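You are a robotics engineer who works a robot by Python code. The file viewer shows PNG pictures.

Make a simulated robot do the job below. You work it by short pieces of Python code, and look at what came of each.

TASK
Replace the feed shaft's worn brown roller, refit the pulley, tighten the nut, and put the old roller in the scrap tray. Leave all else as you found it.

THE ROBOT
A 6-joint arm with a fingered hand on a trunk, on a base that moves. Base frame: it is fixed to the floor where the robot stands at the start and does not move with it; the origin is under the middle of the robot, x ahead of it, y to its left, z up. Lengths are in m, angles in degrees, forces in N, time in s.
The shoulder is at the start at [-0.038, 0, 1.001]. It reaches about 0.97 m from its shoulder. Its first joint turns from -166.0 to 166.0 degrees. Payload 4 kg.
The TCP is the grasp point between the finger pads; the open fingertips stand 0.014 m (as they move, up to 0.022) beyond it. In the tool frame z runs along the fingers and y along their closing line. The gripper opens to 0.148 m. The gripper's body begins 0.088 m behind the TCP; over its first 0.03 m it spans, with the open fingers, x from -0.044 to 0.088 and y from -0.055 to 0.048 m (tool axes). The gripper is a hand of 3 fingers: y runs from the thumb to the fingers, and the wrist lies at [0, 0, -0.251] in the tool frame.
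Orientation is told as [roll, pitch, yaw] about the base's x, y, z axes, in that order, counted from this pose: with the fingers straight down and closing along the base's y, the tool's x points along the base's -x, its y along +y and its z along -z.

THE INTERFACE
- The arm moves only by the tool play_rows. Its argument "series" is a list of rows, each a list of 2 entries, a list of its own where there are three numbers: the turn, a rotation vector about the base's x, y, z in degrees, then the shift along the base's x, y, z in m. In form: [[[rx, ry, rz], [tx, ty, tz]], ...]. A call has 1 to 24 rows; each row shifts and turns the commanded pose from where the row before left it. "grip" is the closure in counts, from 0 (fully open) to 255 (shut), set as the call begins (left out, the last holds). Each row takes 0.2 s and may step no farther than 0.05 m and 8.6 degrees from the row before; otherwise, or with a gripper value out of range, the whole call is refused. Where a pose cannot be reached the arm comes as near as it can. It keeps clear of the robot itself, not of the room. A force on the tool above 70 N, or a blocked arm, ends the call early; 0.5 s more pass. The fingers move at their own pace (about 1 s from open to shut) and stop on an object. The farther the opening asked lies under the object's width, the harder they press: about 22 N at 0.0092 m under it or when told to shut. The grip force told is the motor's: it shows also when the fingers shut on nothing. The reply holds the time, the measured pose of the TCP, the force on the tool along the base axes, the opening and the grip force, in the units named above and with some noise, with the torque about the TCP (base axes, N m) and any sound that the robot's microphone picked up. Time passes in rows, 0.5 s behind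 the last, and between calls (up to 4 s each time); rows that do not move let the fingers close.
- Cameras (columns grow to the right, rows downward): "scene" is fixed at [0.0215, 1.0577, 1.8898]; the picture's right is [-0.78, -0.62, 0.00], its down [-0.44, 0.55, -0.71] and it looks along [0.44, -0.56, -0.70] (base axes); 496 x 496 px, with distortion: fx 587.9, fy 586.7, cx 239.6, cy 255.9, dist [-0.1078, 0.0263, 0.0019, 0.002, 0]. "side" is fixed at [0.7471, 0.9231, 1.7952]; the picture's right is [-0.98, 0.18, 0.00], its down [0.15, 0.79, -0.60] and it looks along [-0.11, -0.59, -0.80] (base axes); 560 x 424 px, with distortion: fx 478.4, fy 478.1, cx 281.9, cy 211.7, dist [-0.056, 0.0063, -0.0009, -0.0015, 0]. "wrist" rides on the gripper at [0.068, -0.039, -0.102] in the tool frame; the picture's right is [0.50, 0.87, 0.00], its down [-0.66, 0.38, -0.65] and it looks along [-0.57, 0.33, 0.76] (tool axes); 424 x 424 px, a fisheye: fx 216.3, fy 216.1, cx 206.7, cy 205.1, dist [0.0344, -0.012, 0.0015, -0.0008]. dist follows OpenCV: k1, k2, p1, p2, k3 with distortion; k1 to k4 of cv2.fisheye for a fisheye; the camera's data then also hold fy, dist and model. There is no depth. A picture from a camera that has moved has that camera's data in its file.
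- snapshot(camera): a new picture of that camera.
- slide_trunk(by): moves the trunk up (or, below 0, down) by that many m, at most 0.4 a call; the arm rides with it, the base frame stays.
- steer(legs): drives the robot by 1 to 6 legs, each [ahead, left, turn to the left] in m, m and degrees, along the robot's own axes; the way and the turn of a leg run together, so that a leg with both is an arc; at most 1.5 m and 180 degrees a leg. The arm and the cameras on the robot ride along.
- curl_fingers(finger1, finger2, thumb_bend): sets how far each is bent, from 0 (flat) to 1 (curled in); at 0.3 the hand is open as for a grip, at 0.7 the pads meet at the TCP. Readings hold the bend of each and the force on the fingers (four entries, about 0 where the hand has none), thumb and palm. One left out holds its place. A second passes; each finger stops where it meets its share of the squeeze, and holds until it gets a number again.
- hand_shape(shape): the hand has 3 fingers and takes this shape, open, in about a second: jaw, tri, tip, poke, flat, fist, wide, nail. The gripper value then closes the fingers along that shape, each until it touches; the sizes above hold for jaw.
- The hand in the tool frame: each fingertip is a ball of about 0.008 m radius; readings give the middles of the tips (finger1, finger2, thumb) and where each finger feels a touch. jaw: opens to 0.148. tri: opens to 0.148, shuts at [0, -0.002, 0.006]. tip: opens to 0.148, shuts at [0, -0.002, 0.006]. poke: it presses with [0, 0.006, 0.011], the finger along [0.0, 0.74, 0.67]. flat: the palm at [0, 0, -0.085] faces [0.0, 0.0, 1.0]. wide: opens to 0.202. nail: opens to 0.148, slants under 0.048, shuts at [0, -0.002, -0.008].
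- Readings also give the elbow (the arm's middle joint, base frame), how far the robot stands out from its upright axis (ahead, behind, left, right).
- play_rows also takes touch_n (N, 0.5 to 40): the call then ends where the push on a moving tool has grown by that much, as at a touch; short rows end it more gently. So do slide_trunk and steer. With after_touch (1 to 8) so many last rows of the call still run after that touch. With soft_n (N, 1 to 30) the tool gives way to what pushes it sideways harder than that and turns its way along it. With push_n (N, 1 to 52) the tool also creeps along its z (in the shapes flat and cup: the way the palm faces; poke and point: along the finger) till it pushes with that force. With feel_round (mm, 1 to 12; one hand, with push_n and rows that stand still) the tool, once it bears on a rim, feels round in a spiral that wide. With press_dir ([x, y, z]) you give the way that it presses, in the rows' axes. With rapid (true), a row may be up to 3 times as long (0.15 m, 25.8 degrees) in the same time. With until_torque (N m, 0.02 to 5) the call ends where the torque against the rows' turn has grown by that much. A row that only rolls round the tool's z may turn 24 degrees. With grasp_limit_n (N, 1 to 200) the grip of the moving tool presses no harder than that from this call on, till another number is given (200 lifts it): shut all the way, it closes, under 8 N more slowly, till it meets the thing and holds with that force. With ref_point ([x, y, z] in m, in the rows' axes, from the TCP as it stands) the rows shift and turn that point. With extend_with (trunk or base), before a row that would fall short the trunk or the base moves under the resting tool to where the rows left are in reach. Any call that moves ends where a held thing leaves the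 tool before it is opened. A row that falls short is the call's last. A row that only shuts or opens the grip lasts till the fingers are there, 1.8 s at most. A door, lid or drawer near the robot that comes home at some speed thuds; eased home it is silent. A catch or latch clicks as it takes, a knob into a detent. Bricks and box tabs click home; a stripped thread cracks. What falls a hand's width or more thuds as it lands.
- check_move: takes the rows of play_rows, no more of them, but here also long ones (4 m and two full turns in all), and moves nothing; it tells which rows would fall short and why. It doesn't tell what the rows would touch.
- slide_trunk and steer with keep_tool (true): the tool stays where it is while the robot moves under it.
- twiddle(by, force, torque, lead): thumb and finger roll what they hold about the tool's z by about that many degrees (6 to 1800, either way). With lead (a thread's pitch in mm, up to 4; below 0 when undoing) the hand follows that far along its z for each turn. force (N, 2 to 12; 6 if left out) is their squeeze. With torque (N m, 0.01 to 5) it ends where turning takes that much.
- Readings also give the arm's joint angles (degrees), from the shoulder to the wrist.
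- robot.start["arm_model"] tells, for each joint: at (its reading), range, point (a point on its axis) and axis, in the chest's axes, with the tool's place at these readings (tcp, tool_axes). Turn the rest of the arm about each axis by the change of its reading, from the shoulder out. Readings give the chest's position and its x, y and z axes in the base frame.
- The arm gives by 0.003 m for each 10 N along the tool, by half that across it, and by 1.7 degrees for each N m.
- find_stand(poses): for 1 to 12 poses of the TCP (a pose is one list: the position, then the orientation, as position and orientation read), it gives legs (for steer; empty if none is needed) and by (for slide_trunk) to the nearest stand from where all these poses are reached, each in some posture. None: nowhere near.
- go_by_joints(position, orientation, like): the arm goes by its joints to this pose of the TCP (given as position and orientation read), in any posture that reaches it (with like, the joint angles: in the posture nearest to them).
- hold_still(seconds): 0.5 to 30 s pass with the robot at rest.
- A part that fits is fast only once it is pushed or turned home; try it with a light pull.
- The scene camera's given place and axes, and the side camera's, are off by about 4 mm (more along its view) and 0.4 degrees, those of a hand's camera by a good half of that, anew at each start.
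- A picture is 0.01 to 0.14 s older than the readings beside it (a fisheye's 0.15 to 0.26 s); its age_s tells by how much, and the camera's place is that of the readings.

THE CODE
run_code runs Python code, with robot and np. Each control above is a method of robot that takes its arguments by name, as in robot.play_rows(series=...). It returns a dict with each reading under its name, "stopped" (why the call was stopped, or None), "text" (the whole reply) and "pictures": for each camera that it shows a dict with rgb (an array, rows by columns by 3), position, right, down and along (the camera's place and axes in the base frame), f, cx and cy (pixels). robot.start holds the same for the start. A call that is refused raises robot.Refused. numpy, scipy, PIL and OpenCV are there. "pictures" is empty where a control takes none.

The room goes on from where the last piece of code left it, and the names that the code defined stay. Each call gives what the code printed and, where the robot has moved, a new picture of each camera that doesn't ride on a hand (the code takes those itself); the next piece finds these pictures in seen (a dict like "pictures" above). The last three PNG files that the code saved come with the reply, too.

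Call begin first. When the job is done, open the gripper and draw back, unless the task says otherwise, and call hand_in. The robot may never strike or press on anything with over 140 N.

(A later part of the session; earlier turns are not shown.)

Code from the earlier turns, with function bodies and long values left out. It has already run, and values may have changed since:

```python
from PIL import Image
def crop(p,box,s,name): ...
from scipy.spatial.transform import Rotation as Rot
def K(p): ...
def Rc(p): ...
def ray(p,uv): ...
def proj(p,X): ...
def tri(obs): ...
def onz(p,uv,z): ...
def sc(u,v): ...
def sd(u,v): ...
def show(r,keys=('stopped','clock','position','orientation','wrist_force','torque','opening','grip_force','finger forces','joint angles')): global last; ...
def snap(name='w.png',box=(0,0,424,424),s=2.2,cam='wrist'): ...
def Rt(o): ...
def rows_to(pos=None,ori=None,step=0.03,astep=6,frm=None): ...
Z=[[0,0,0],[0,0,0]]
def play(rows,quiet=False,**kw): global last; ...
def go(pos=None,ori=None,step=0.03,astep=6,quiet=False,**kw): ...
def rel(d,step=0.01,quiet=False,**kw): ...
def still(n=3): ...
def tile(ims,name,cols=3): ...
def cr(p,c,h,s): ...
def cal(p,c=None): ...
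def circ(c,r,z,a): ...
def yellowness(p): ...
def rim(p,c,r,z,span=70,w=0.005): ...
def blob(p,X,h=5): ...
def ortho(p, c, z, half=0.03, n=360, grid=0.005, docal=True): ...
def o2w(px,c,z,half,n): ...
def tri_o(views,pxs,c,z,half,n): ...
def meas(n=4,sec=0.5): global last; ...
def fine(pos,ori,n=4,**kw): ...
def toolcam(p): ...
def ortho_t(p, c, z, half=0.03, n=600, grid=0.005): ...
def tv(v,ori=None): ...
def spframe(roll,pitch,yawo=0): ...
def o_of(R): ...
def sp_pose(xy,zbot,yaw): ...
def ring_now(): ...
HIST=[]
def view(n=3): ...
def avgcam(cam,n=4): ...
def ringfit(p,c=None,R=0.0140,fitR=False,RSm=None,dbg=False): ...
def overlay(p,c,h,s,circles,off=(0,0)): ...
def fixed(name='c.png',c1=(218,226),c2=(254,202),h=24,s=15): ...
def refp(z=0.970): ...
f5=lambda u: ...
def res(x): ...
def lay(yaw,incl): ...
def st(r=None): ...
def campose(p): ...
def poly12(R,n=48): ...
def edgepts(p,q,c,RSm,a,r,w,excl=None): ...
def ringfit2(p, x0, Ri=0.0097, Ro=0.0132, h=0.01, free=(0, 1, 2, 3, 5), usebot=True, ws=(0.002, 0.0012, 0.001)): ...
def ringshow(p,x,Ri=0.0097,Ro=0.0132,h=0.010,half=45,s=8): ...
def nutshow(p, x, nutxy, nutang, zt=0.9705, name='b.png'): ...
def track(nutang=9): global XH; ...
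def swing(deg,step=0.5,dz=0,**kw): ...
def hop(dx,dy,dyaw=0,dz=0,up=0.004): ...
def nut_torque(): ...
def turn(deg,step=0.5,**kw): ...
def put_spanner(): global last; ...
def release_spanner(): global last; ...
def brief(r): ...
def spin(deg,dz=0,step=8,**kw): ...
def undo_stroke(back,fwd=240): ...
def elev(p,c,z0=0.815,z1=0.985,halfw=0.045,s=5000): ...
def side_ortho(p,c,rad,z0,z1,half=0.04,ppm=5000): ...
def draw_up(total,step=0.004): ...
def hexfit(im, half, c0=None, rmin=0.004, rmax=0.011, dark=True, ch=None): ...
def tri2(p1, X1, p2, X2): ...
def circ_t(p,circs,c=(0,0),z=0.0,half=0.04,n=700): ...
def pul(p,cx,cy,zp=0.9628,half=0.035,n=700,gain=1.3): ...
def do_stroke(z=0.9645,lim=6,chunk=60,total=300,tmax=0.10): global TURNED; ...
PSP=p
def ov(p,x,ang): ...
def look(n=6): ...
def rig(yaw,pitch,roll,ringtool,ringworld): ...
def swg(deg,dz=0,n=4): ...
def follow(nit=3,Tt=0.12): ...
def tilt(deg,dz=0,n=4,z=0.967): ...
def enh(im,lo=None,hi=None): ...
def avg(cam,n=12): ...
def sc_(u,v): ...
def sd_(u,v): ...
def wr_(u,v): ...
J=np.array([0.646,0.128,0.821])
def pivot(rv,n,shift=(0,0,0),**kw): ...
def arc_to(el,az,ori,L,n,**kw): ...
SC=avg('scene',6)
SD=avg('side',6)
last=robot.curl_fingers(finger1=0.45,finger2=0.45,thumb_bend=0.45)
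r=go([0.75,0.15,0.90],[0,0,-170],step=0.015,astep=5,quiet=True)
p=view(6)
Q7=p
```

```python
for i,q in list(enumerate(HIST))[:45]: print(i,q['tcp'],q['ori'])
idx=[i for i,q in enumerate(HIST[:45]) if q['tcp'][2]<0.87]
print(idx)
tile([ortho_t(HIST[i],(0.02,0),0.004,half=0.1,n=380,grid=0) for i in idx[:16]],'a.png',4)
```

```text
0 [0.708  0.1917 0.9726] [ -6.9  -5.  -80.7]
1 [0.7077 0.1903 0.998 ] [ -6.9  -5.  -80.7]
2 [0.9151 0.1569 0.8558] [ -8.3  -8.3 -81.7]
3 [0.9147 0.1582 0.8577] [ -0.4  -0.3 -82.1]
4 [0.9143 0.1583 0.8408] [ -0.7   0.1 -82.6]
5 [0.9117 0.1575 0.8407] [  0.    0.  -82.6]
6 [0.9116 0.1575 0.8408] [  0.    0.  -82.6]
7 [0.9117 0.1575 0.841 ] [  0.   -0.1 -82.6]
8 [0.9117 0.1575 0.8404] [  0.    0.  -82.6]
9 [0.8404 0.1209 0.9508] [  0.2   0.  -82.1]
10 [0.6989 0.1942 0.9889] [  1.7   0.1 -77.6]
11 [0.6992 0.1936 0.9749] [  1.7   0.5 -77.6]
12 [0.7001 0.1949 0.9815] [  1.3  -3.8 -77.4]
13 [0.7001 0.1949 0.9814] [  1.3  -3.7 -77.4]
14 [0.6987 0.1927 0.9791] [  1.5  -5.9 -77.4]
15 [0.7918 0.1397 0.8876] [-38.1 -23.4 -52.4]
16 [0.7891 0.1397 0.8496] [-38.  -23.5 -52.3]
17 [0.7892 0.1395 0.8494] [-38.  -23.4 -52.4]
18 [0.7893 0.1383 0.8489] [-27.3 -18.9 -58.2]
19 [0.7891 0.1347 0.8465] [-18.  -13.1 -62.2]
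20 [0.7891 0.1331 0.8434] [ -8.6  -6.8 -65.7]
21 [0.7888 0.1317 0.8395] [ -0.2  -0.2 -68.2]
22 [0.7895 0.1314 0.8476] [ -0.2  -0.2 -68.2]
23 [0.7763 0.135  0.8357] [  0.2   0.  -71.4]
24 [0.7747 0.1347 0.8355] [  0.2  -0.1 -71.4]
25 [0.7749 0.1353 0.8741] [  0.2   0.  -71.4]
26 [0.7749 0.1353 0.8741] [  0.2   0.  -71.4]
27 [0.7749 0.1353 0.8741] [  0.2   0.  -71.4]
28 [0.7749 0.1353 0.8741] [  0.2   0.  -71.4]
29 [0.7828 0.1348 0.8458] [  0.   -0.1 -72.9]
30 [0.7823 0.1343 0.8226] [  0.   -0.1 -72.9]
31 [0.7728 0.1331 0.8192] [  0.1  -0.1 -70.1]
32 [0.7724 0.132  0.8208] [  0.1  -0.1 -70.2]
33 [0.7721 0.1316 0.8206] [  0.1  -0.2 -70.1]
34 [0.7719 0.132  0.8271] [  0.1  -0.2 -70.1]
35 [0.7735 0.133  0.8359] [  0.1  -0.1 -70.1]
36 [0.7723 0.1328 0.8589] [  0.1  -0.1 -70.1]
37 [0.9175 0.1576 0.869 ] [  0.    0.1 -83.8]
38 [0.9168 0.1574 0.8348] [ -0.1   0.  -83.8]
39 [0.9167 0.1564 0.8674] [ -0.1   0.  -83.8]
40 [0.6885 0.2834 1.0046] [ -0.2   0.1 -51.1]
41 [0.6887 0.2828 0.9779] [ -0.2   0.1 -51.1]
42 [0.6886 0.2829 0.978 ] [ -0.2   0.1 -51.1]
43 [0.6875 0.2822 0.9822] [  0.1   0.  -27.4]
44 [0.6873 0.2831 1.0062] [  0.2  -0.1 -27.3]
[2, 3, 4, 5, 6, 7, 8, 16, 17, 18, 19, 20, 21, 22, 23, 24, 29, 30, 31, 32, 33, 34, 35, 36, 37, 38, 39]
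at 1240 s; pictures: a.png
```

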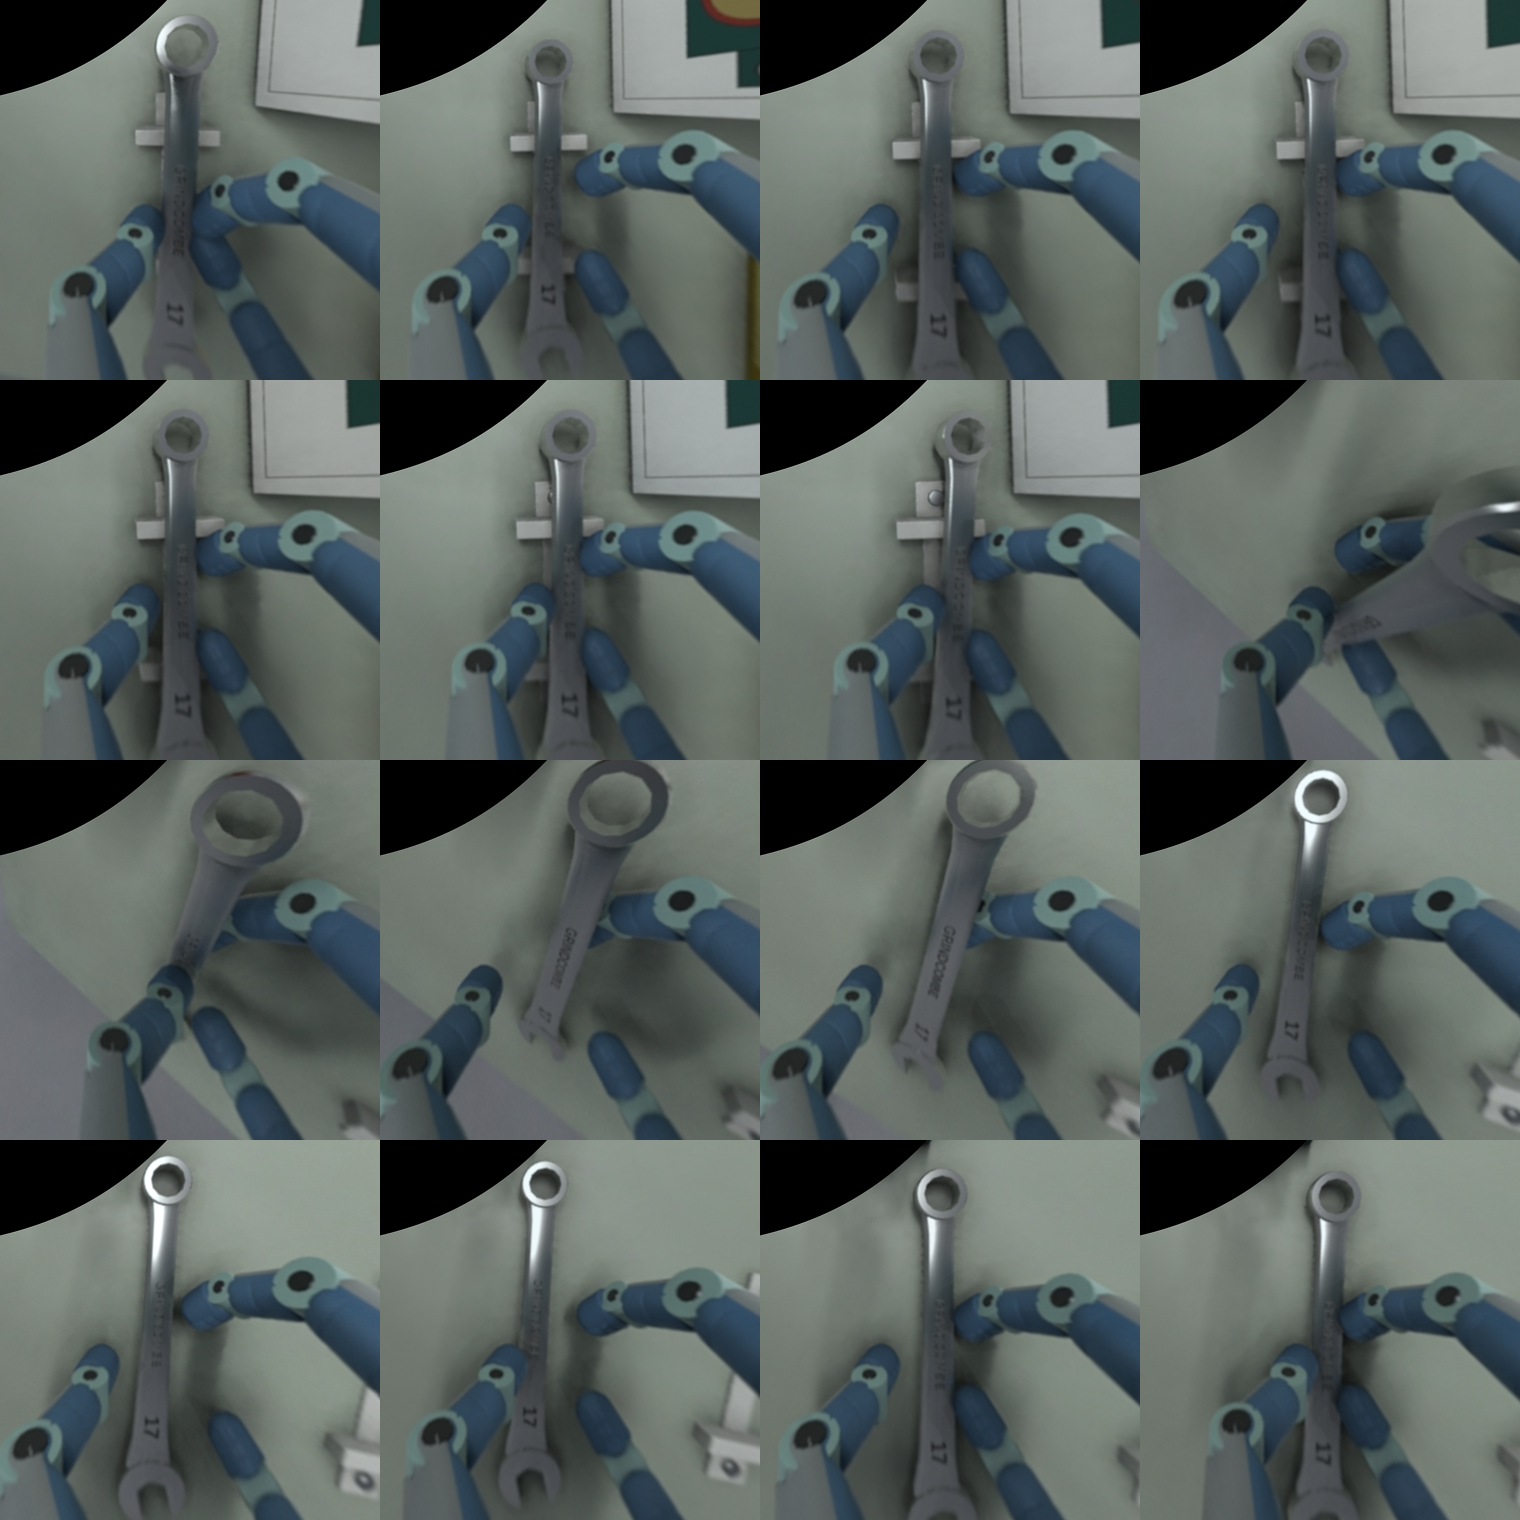

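```python
tile([ortho_t(HIST[i],(0.01,0),-0.005,half=0.11,n=480,grid=0.01) for i in (30,31,32,33,34,35,36,37,38)],'a.png',3)
```

```text
at 1240 s; pictures: a.png
```

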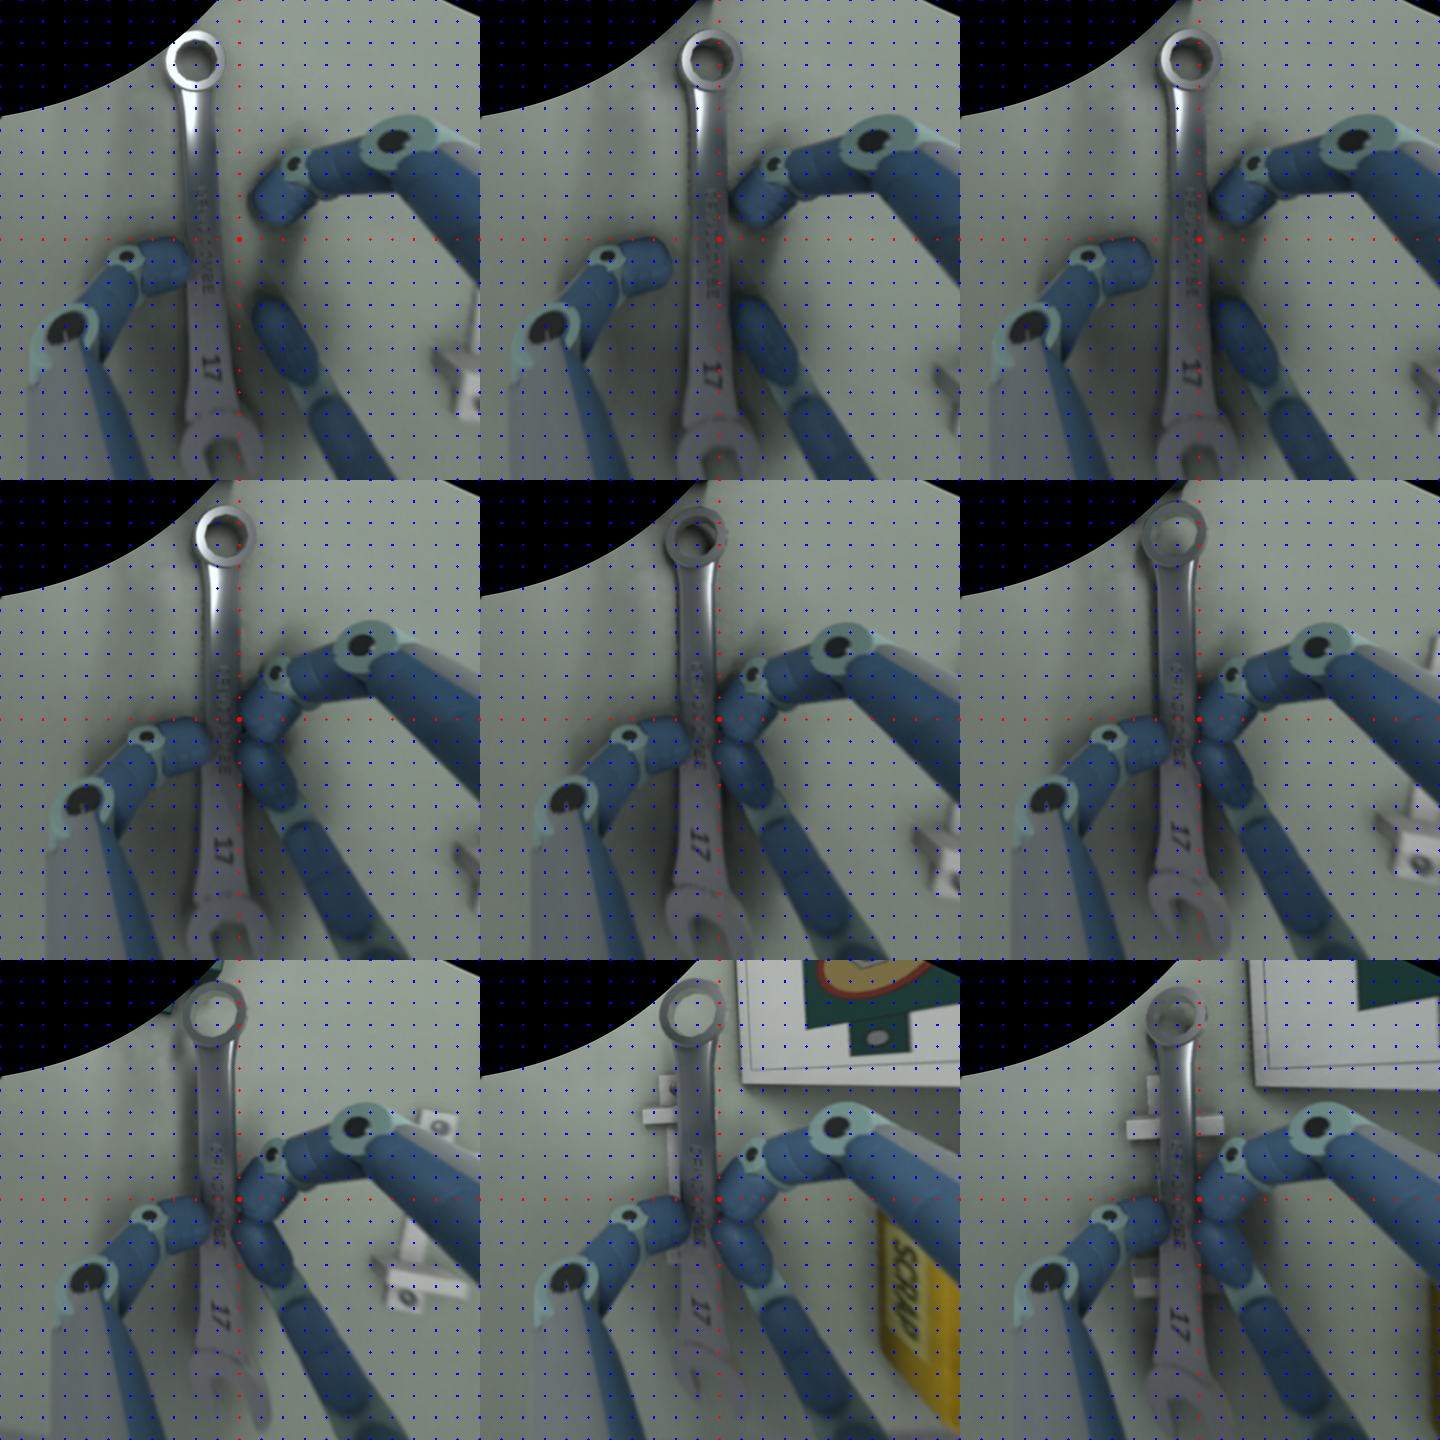

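```python
last=robot.hand_shape(shape='nail')
play([Z]*5,grip=186,grasp_limit_n=200,quiet=True); st(); print(last['fingertips'])
r=go([0.7469,0.1508,0.86],[0,0,-175.4],step=0.012,quiet=True)
r=go([0.7469,0.1508,0.834],[0,0,-175.4],step=0.005,quiet=True,touch_n=3); still(2); st()
p=view(5); Q8=p
ortho_t(p,(0.005,0),last['position'][2]-0.828,half=0.115,n=920,grid=0.01).save('a.png')
```

```text
pos [0.7503, 0.1499, 0.8991] ori [0.0, -0.1, -169.7] F [-0.06, 0.13, 0.13] T [0.0, -0.02, -0.03] op 0.0396 ff [0.0, 0.0, 0.0, 0.1, 0.1, 0.1] touch None stop None
[[0.0254, 0.014, -0.0079], [-0.0243, 0.0137, -0.0076], [0.0002, -0.0271, -0.008]]
pos [0.7456, 0.1505, 0.8355] ori [0.1, 0.2, -175.7] F [0.4, 0.1, -0.56] T [0.01, -0.01, 0.0] op 0.0396 ff [0.0, 0.1, 0.1, 0.0, 0.0, 0.0] touch None stop None
at 1248 s; pictures: scene, side, a.png
```

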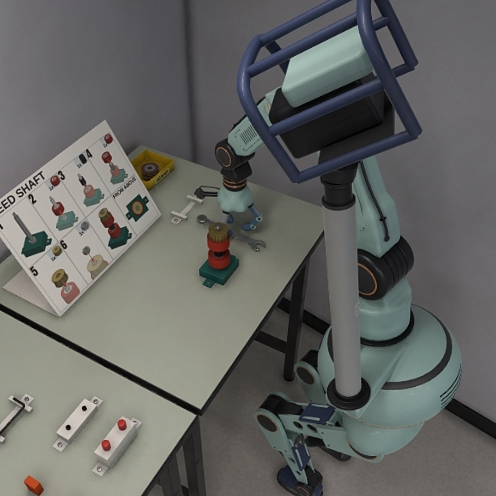

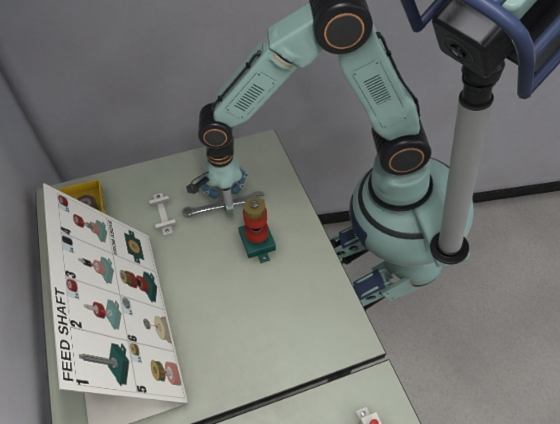

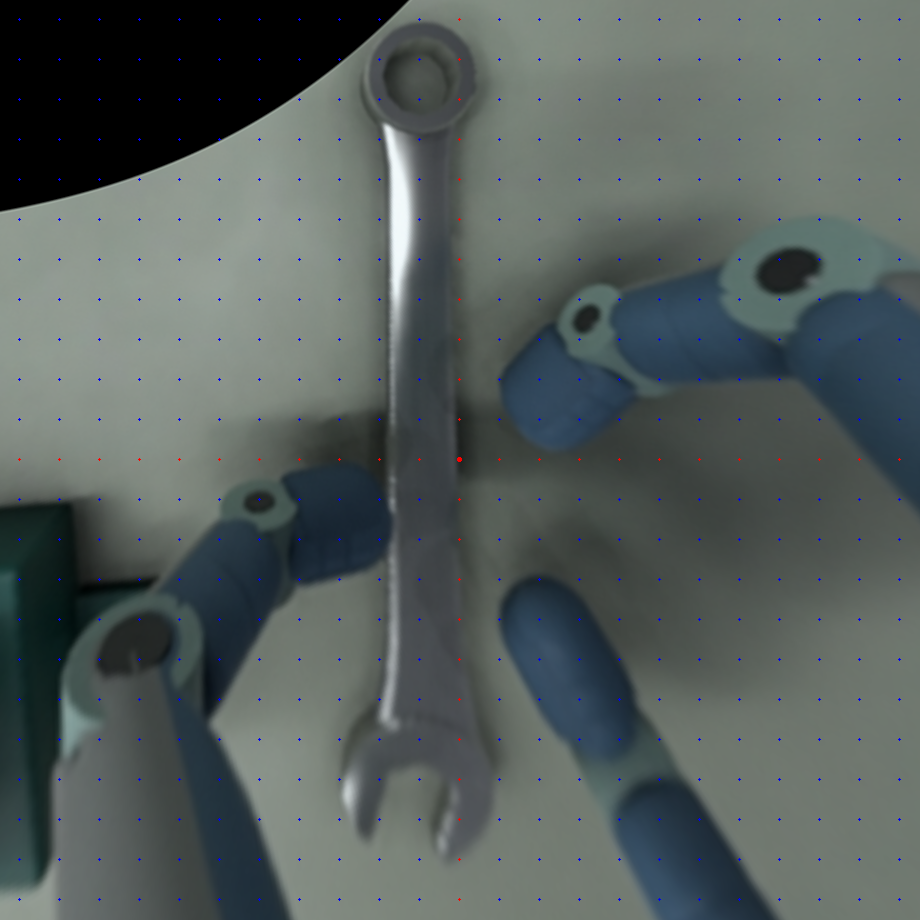

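```python
r=rel(tv([0,-0.0022,0]),step=0.002,quiet=True)
r=rel([0,0,-0.018],step=0.002,quiet=True,touch_n=2.5); still(2); st()
r=play([Z]*4,push_n=3,quiet=True); st()
r=play([Z]*9,grip=255,grasp_limit_n=12,push_n=3,quiet=True); st(); print(last['fingertips'])
p1=view(3)
r=rel([0,0,0.012],step=0.004,quiet=True); still(3); st(); print(last['fingertips'])
p=view(4)
tile([ortho_t(q,(0.005,0),-0.006,half=0.115,n=690,grid=0.01) for q in (p1,p)],'a.png',2)
fixed(c1=(232,232),c2=(225,205),h=45,s=8)
```

```text
{'stopped': "stopped in row 9: the force on the tool changed by as much as was asked; the commanded pose now lies on the row's line, as far along as the tool got", 'clock': 1250.8, 'position': [0.7459, 0.1517, 0.8204], 'orientation': [0.1, 0.2, -175.7], 'wrist_force': [0.2, 0.3, 1.3], 'torque': [-0.03, 0.02, -0.01], 'opening': 0.0397, 'grip_force': 0.1, 'finger forces': [0.0, 0.9, 0.1, 0.0, 0.0, 0.0], 'joint angles': [5.5, 12.7, 0.0, 120.0, 1.9, 36.0, 78.6]}
pos [0.7459, 0.1517, 0.8204] ori [0.1, 0.2, -175.7] F [0.08, -0.18, 0.65] T [-0.01, 0.02, -0.05] op 0.0401 ff [0.2, 0.5, 0.0, 0.0, 0.0, 0.1] touch [None, [-0.0176, 0.013, 0.0004], None] stop None
pos [0.7461, 0.1515, 0.8203] ori [0.1, 0.3, -175.7] F [-0.12, -0.07, 2.85] T [-0.04, 0.02, -0.03] op 0.0402 ff [2.9, 2.8, 0.1, 0.1, 0.2, 0.0] touch [[0.0205, 0.0108, -0.0001], [-0.0203, 0.0125, 0.0004], None] stop None
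pos [0.7458, 0.1522, 0.8201] ori [0.0, 0.2, -175.7] F [0.03, -0.36, 3.2] T [0.02, -0.01, 0.0] op 0.015 ff [7.2, 9.1, 0.0, 0.0, 10.6, 0.0] touch [[0.0052, 0.0017, -0.0062], [-0.002, 0.0021, -0.0067], [-0.0004, -0.0183, -0.0062]] stop None
[[0.009, 0.0052, -0.0099], [-0.0044, 0.0067, -0.0093], [0.0006, -0.0233, -0.0084]]
pos [0.7454, 0.152, 0.8302] ori [0.1, 0.2, -175.7] F [0.27, -0.14, -1.2] T [-0.05, 0.01, 0.0] op 0.0139 ff [0.1, 7.0, 0.0, 0.0, 7.6, 0.0] touch [None, [-0.0005, 0.0019, -0.0066], [-0.0002, -0.0182, -0.0018]] stop None
[[0.009, 0.0052, -0.0099], [-0.0045, 0.0046, -0.0091], [0.0003, -0.0218, -0.008]]
at 1257 s; pictures: scene, side, a.png, c.png
```

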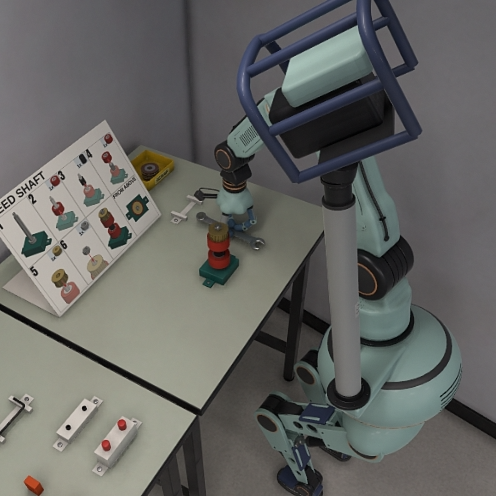

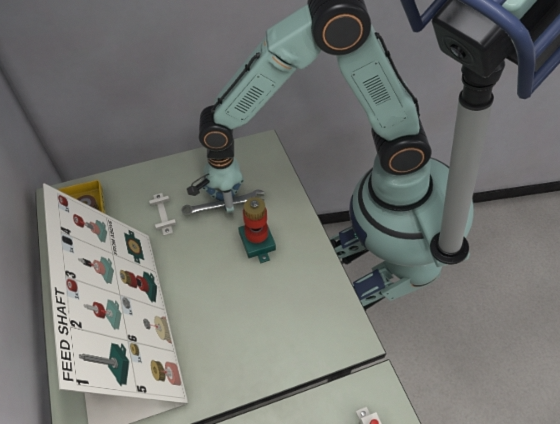

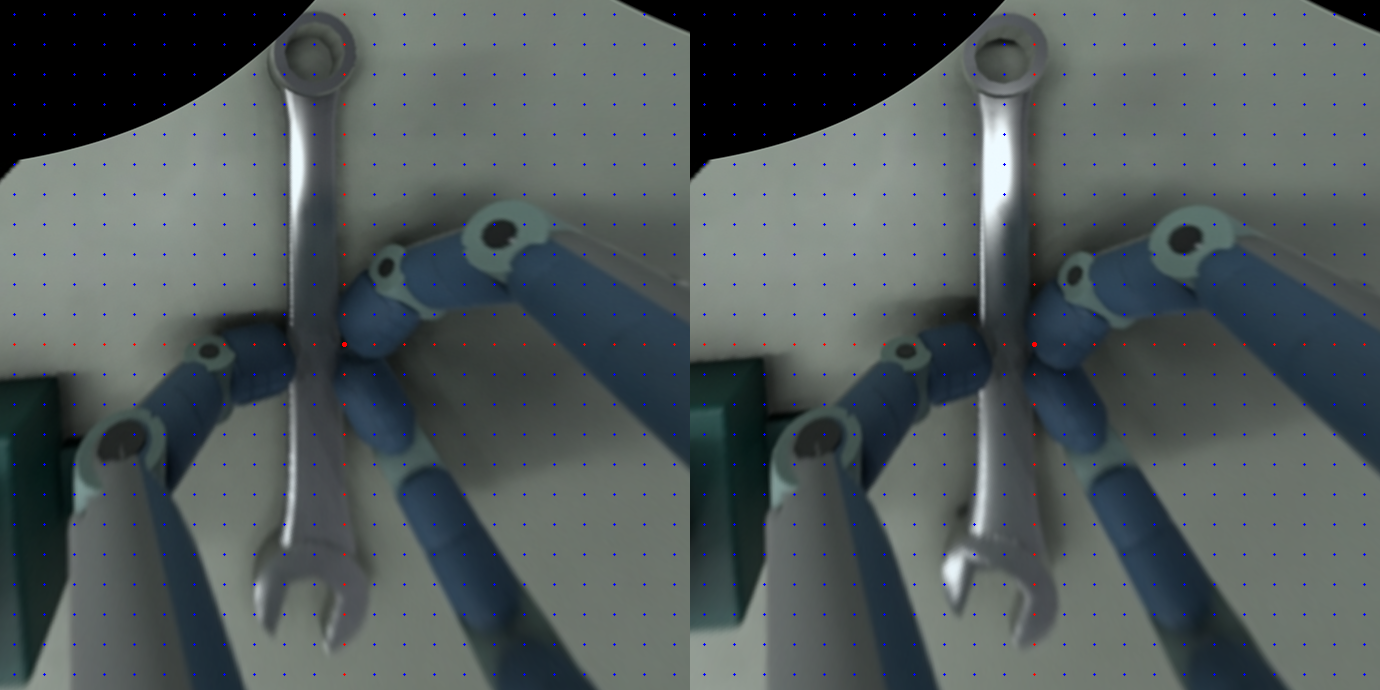

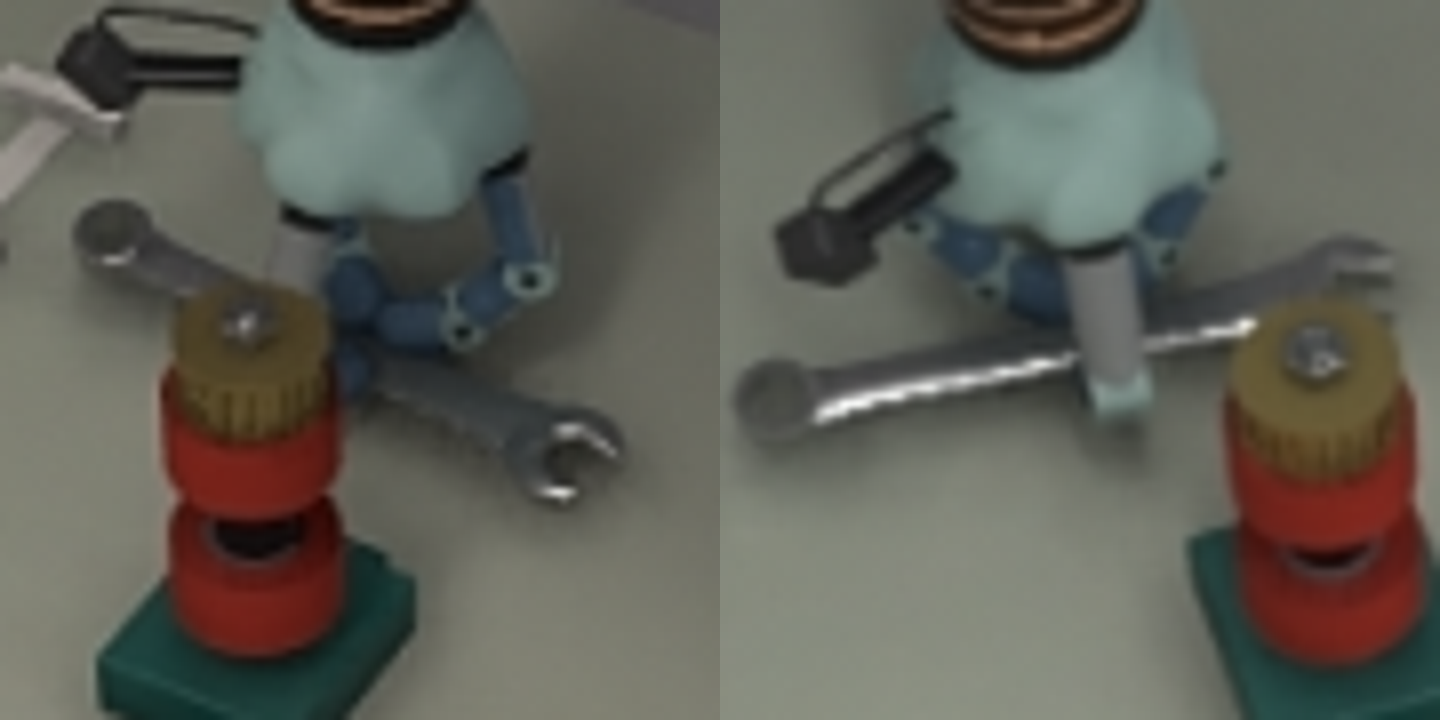

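```python
r=rel([0,0,0.013],step=0.003,quiet=True); still(2); st()
ok=last['mean force'][2]<-0.6 and not r['stopped']
if ok:
    r=go([0.80,0.145,0.844],[0,0,-82],step=0.004,astep=2.5,quiet=True); still(2); st()
p=view(4)
ortho_t(p,(0.005,0),-0.006,half=0.115,n=690,grid=0.01).save('a.png')
fixed(c1=(215,222),c2=(200,200),h=45,s=8)
```

```text
pos [0.7466, 0.1517, 0.8435] ori [0.1, 0.2, -175.7] F [-0.09, 0.19, -1.56] T [-0.01, 0.02, 0.01] op 0.0139 ff [0.1, 6.8, 0.0, 0.0, 7.6, 0.0] touch [None, [-0.0008, 0.0013, -0.0063], [-0.0013, -0.0179, -0.0016]] stop None
pos [0.8002, 0.1439, 0.8439] ori [-0.1, -0.1, -82.1] F [0.01, -0.12, -1.38] T [-0.02, 0.0, 0.0] op 0.0139 ff [0.1, 6.3, 0.0, 0.0, 7.7, 0.0] touch [None, [-0.0014, 0.0023, -0.0057], [-0.002, -0.0181, -0.002]] stop None
at 1267 s; pictures: scene, side, a.png, c.png
```

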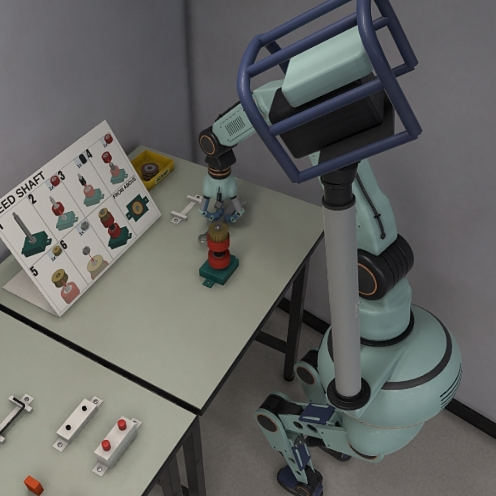

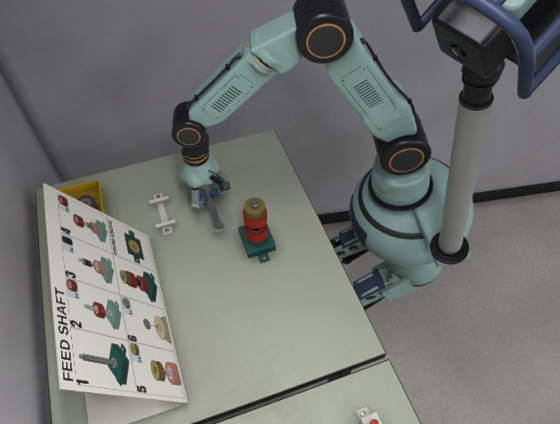

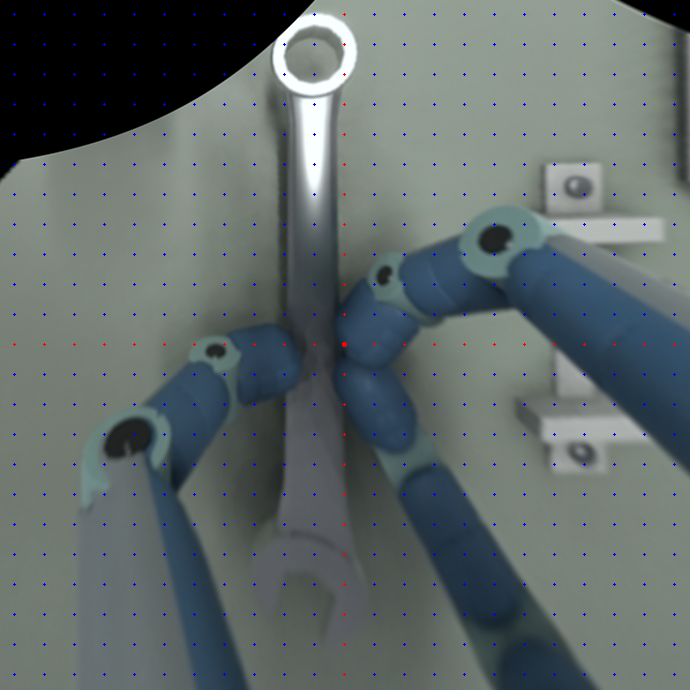

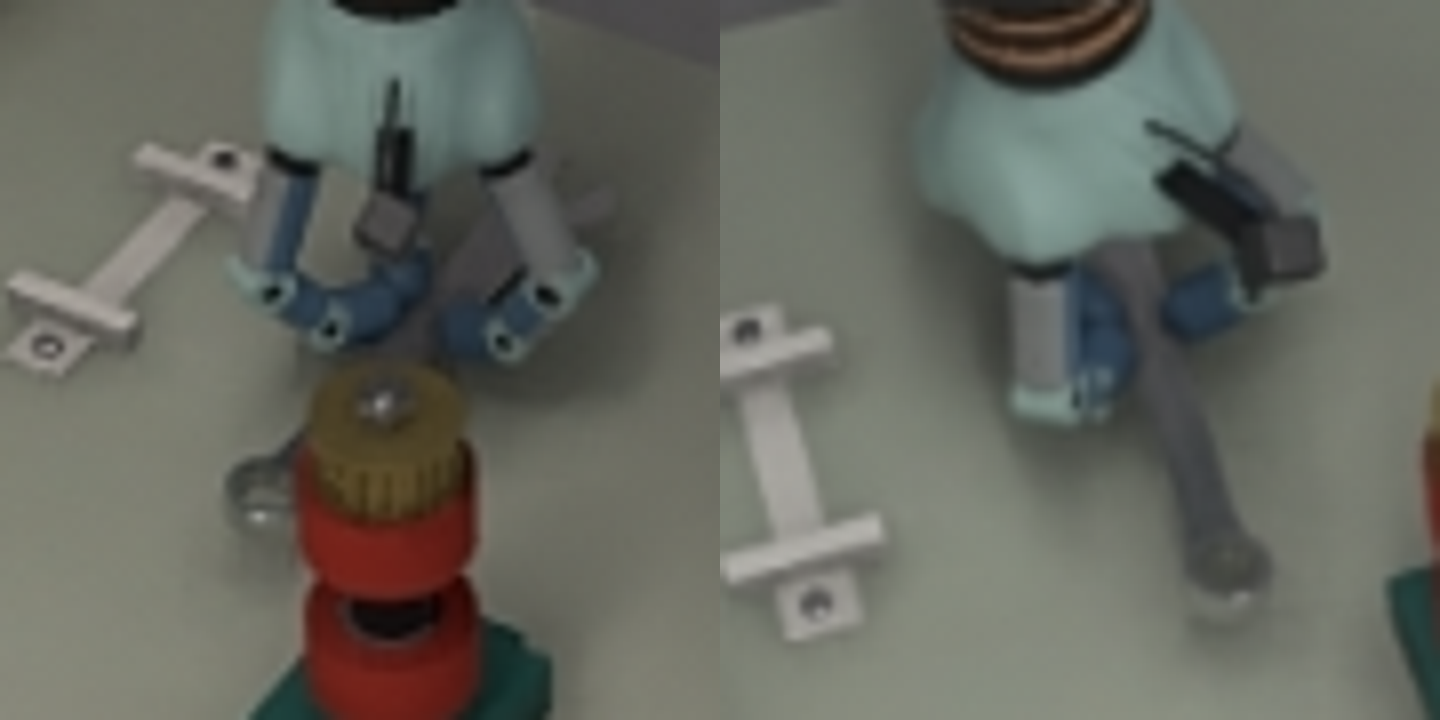

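```python
def fromortho(p,c,z,half,n,uv,z2):
    X=np.array([c[0]-((uv[1]+.5)/n*2*half-half),c[1]-((uv[0]+.5)/n*2*half-half),z]); o=np.array(cal(p)['position']); return o+(X-o)*(z2-o[2])/(z-o[2])
for uv in ((333,543),(368,538),(302,357),(338,353),(632,498),(667,493),(600,309),(638,305)):
    print(uv,fromortho(PSP,[0.905,0.17],0.838,0.11,880,uv,0.8315))
tile([ortho(q,[0.905,0.157],0.8315,0.06,600,0.01) for q in (PSP,p,Q7)],'a.png',3)
```

```text
(333, 543) [0.88   0.196  0.8315]
(368, 538) [0.8813 0.1869 0.8315]
(302, 357) [0.9285 0.2041 0.8315]
(338, 353) [0.9296 0.1947 0.8315]
(632, 498) [0.8918 0.1181 0.8315]
(667, 493) [0.8931 0.109  0.8315]
(600, 309) [0.941  0.1264 0.8315]
(638, 305) [0.9421 0.1165 0.8315]
at 1267 s; pictures: a.png
```

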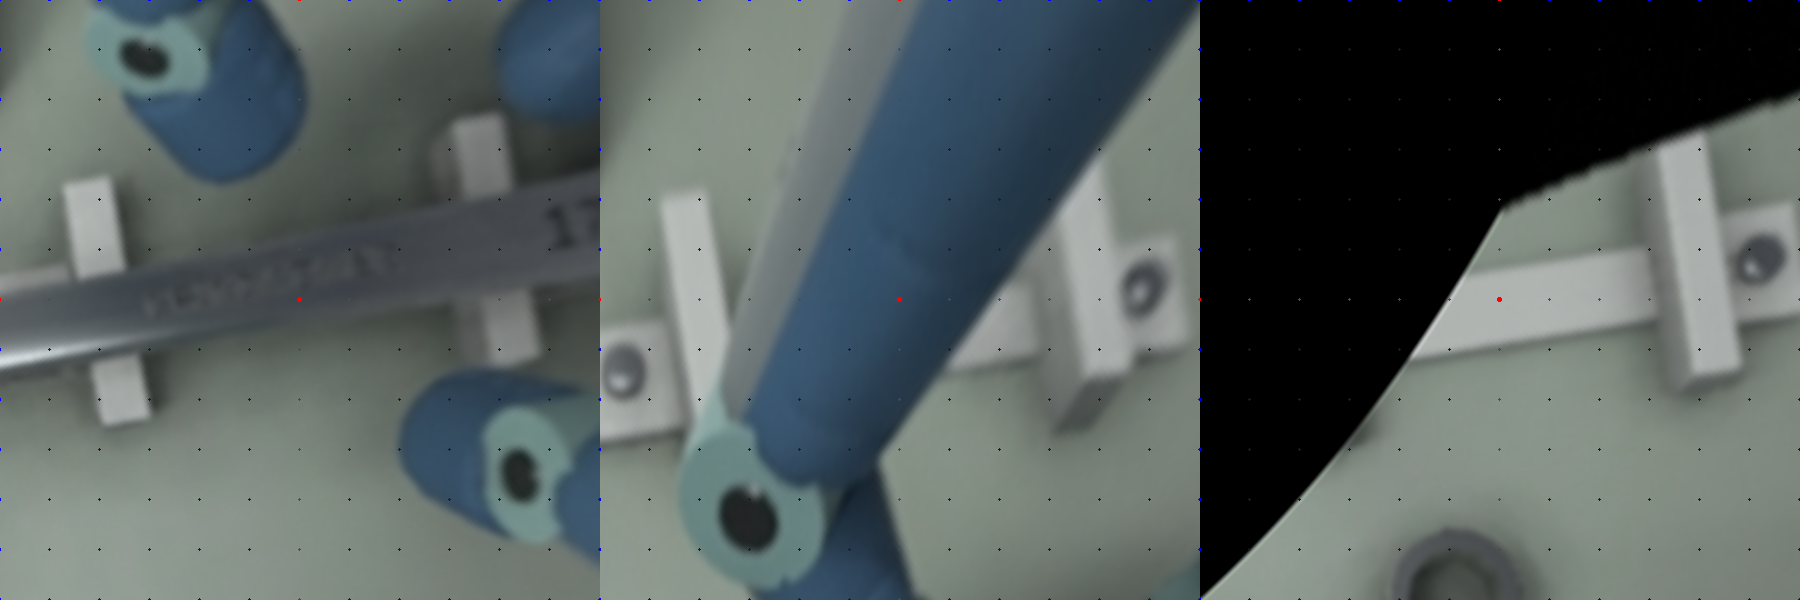

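```python
r=go([0.8918,0.154,0.844],[0,0,-81.4],step=0.005,quiet=True,touch_n=4)
r=go([0.8918,0.154,0.836],[0,0,-81.4],step=0.002,quiet=True,touch_n=2); still(3); st()
p=view(5); Q9=p
ortho_t(p,(0.01,-0.005),0.0,half=0.07,n=840,grid=0.005).save('a.png')
fixed(c1=(190,205),c2=(172,208),h=36,s=10)
```

```text
pos [0.8905, 0.1526, 0.8368] ori [-0.2, 0.1, -81.3] F [-0.08, 0.02, -1.31] T [0.02, 0.02, 0.0] op 0.0136 ff [0.1, 5.8, 0.0, 0.0, 8.3, 0.0] touch [None, [-0.0007, 0.0019, -0.0057], [-0.0012, -0.0176, -0.002]] stop None
at 1274 s; pictures: scene, side, a.png, c.png
```

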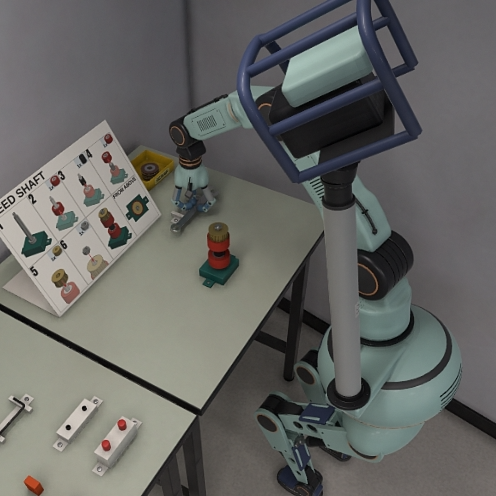

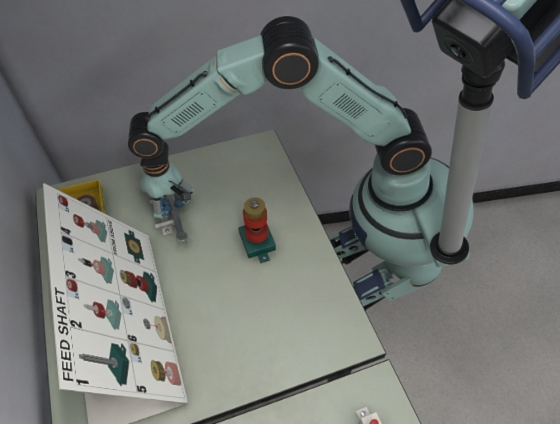

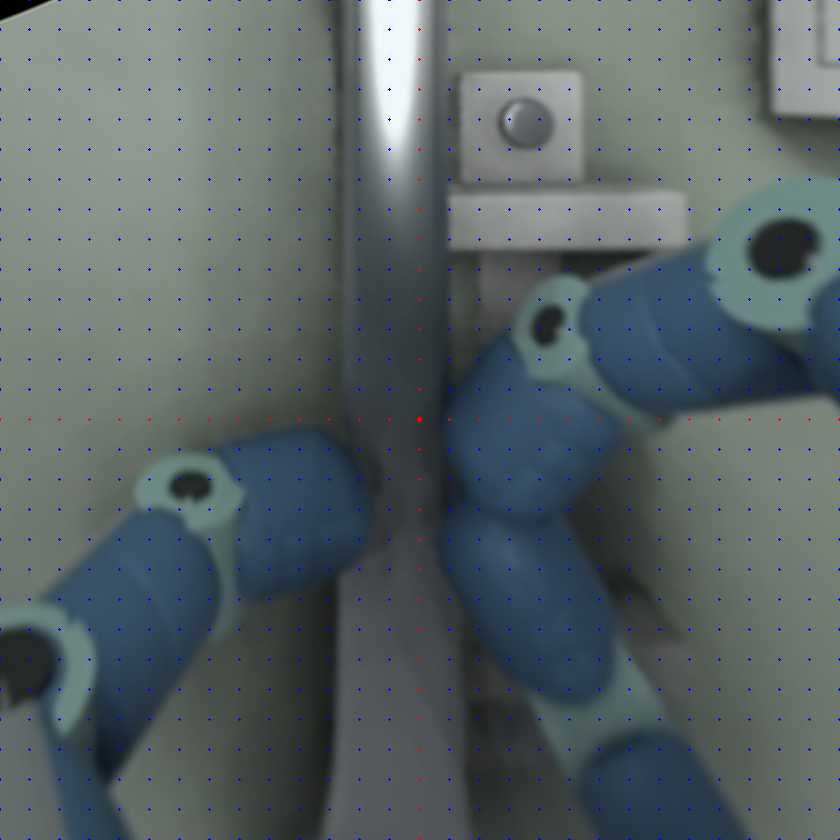

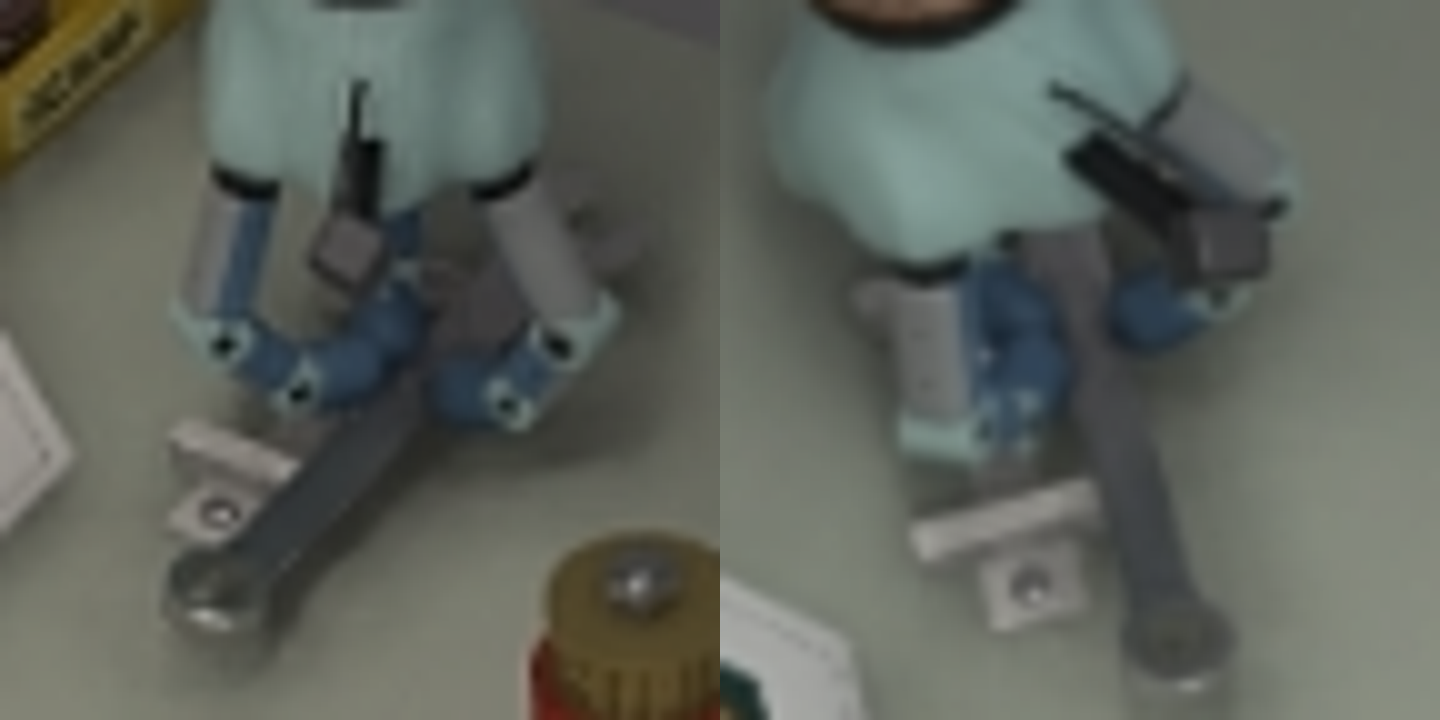

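```python
r=rel(tv([0,0.0022,0]),step=0.002,quiet=True)
for k in range(8):
    r=rel([0,0,-0.0015],step=0.0008,quiet=True,touch_n=2.5); s=r['stopped']; still(4); st()
    if s or last['mean force'][2]>0.2: break
p=view(5); Q9=p
ortho_t(p,(0.005,0),-0.004,half=0.115,n=920,grid=0.01).save('a.png')
fixed(c1=(190,205),c2=(172,208),h=36,s=10)
```

```text
pos [0.8938, 0.1544, 0.8343] ori [-0.2, 0.1, -81.3] F [0.1, -0.05, -1.3] T [-0.03, 0.02, 0.01] op 0.0136 ff [0.1, 5.8, 0.0, 0.0, 8.4, 0.1] touch [None, [-0.0007, 0.002, -0.0057], [-0.0004, -0.0183, -0.0024]] stop None
pos [0.8943, 0.1554, 0.8322] ori [-0.2, 0.1, -81.3] F [-0.16, -0.22, -1.13] T [-0.04, 0.01, 0.01] op 0.0136 ff [0.0, 5.8, 0.0, 0.0, 8.3, 0.1] touch [None, [-0.0006, 0.0016, -0.0059], [-0.0009, -0.0182, -0.0012]] stop None
pos [0.8921, 0.1541, 0.8323] ori [-0.2, 0.1, -81.3] F [-0.06, -0.24, -1.06] T [-0.02, -0.02, -0.01] op 0.0136 ff [0.0, 5.8, 0.1, 0.0, 8.3, 0.1] touch [None, [-0.0018, 0.0018, -0.0061], [-0.0016, -0.0175, -0.0026]] stop None
pos [0.8933, 0.1541, 0.8301] ori [-0.3, 0.1, -81.3] F [0.37, -0.14, 0.7] T [-0.01, -0.01, -0.02] op 0.0137 ff [0.1, 6.3, 0.0, 0.0, 7.0, 0.0] touch [None, [-0.0009, 0.0022, -0.0068], [0.0001, -0.0181, -0.0026]] stop None
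at 1281 s; pictures: scene, side, a.png, c.png
```

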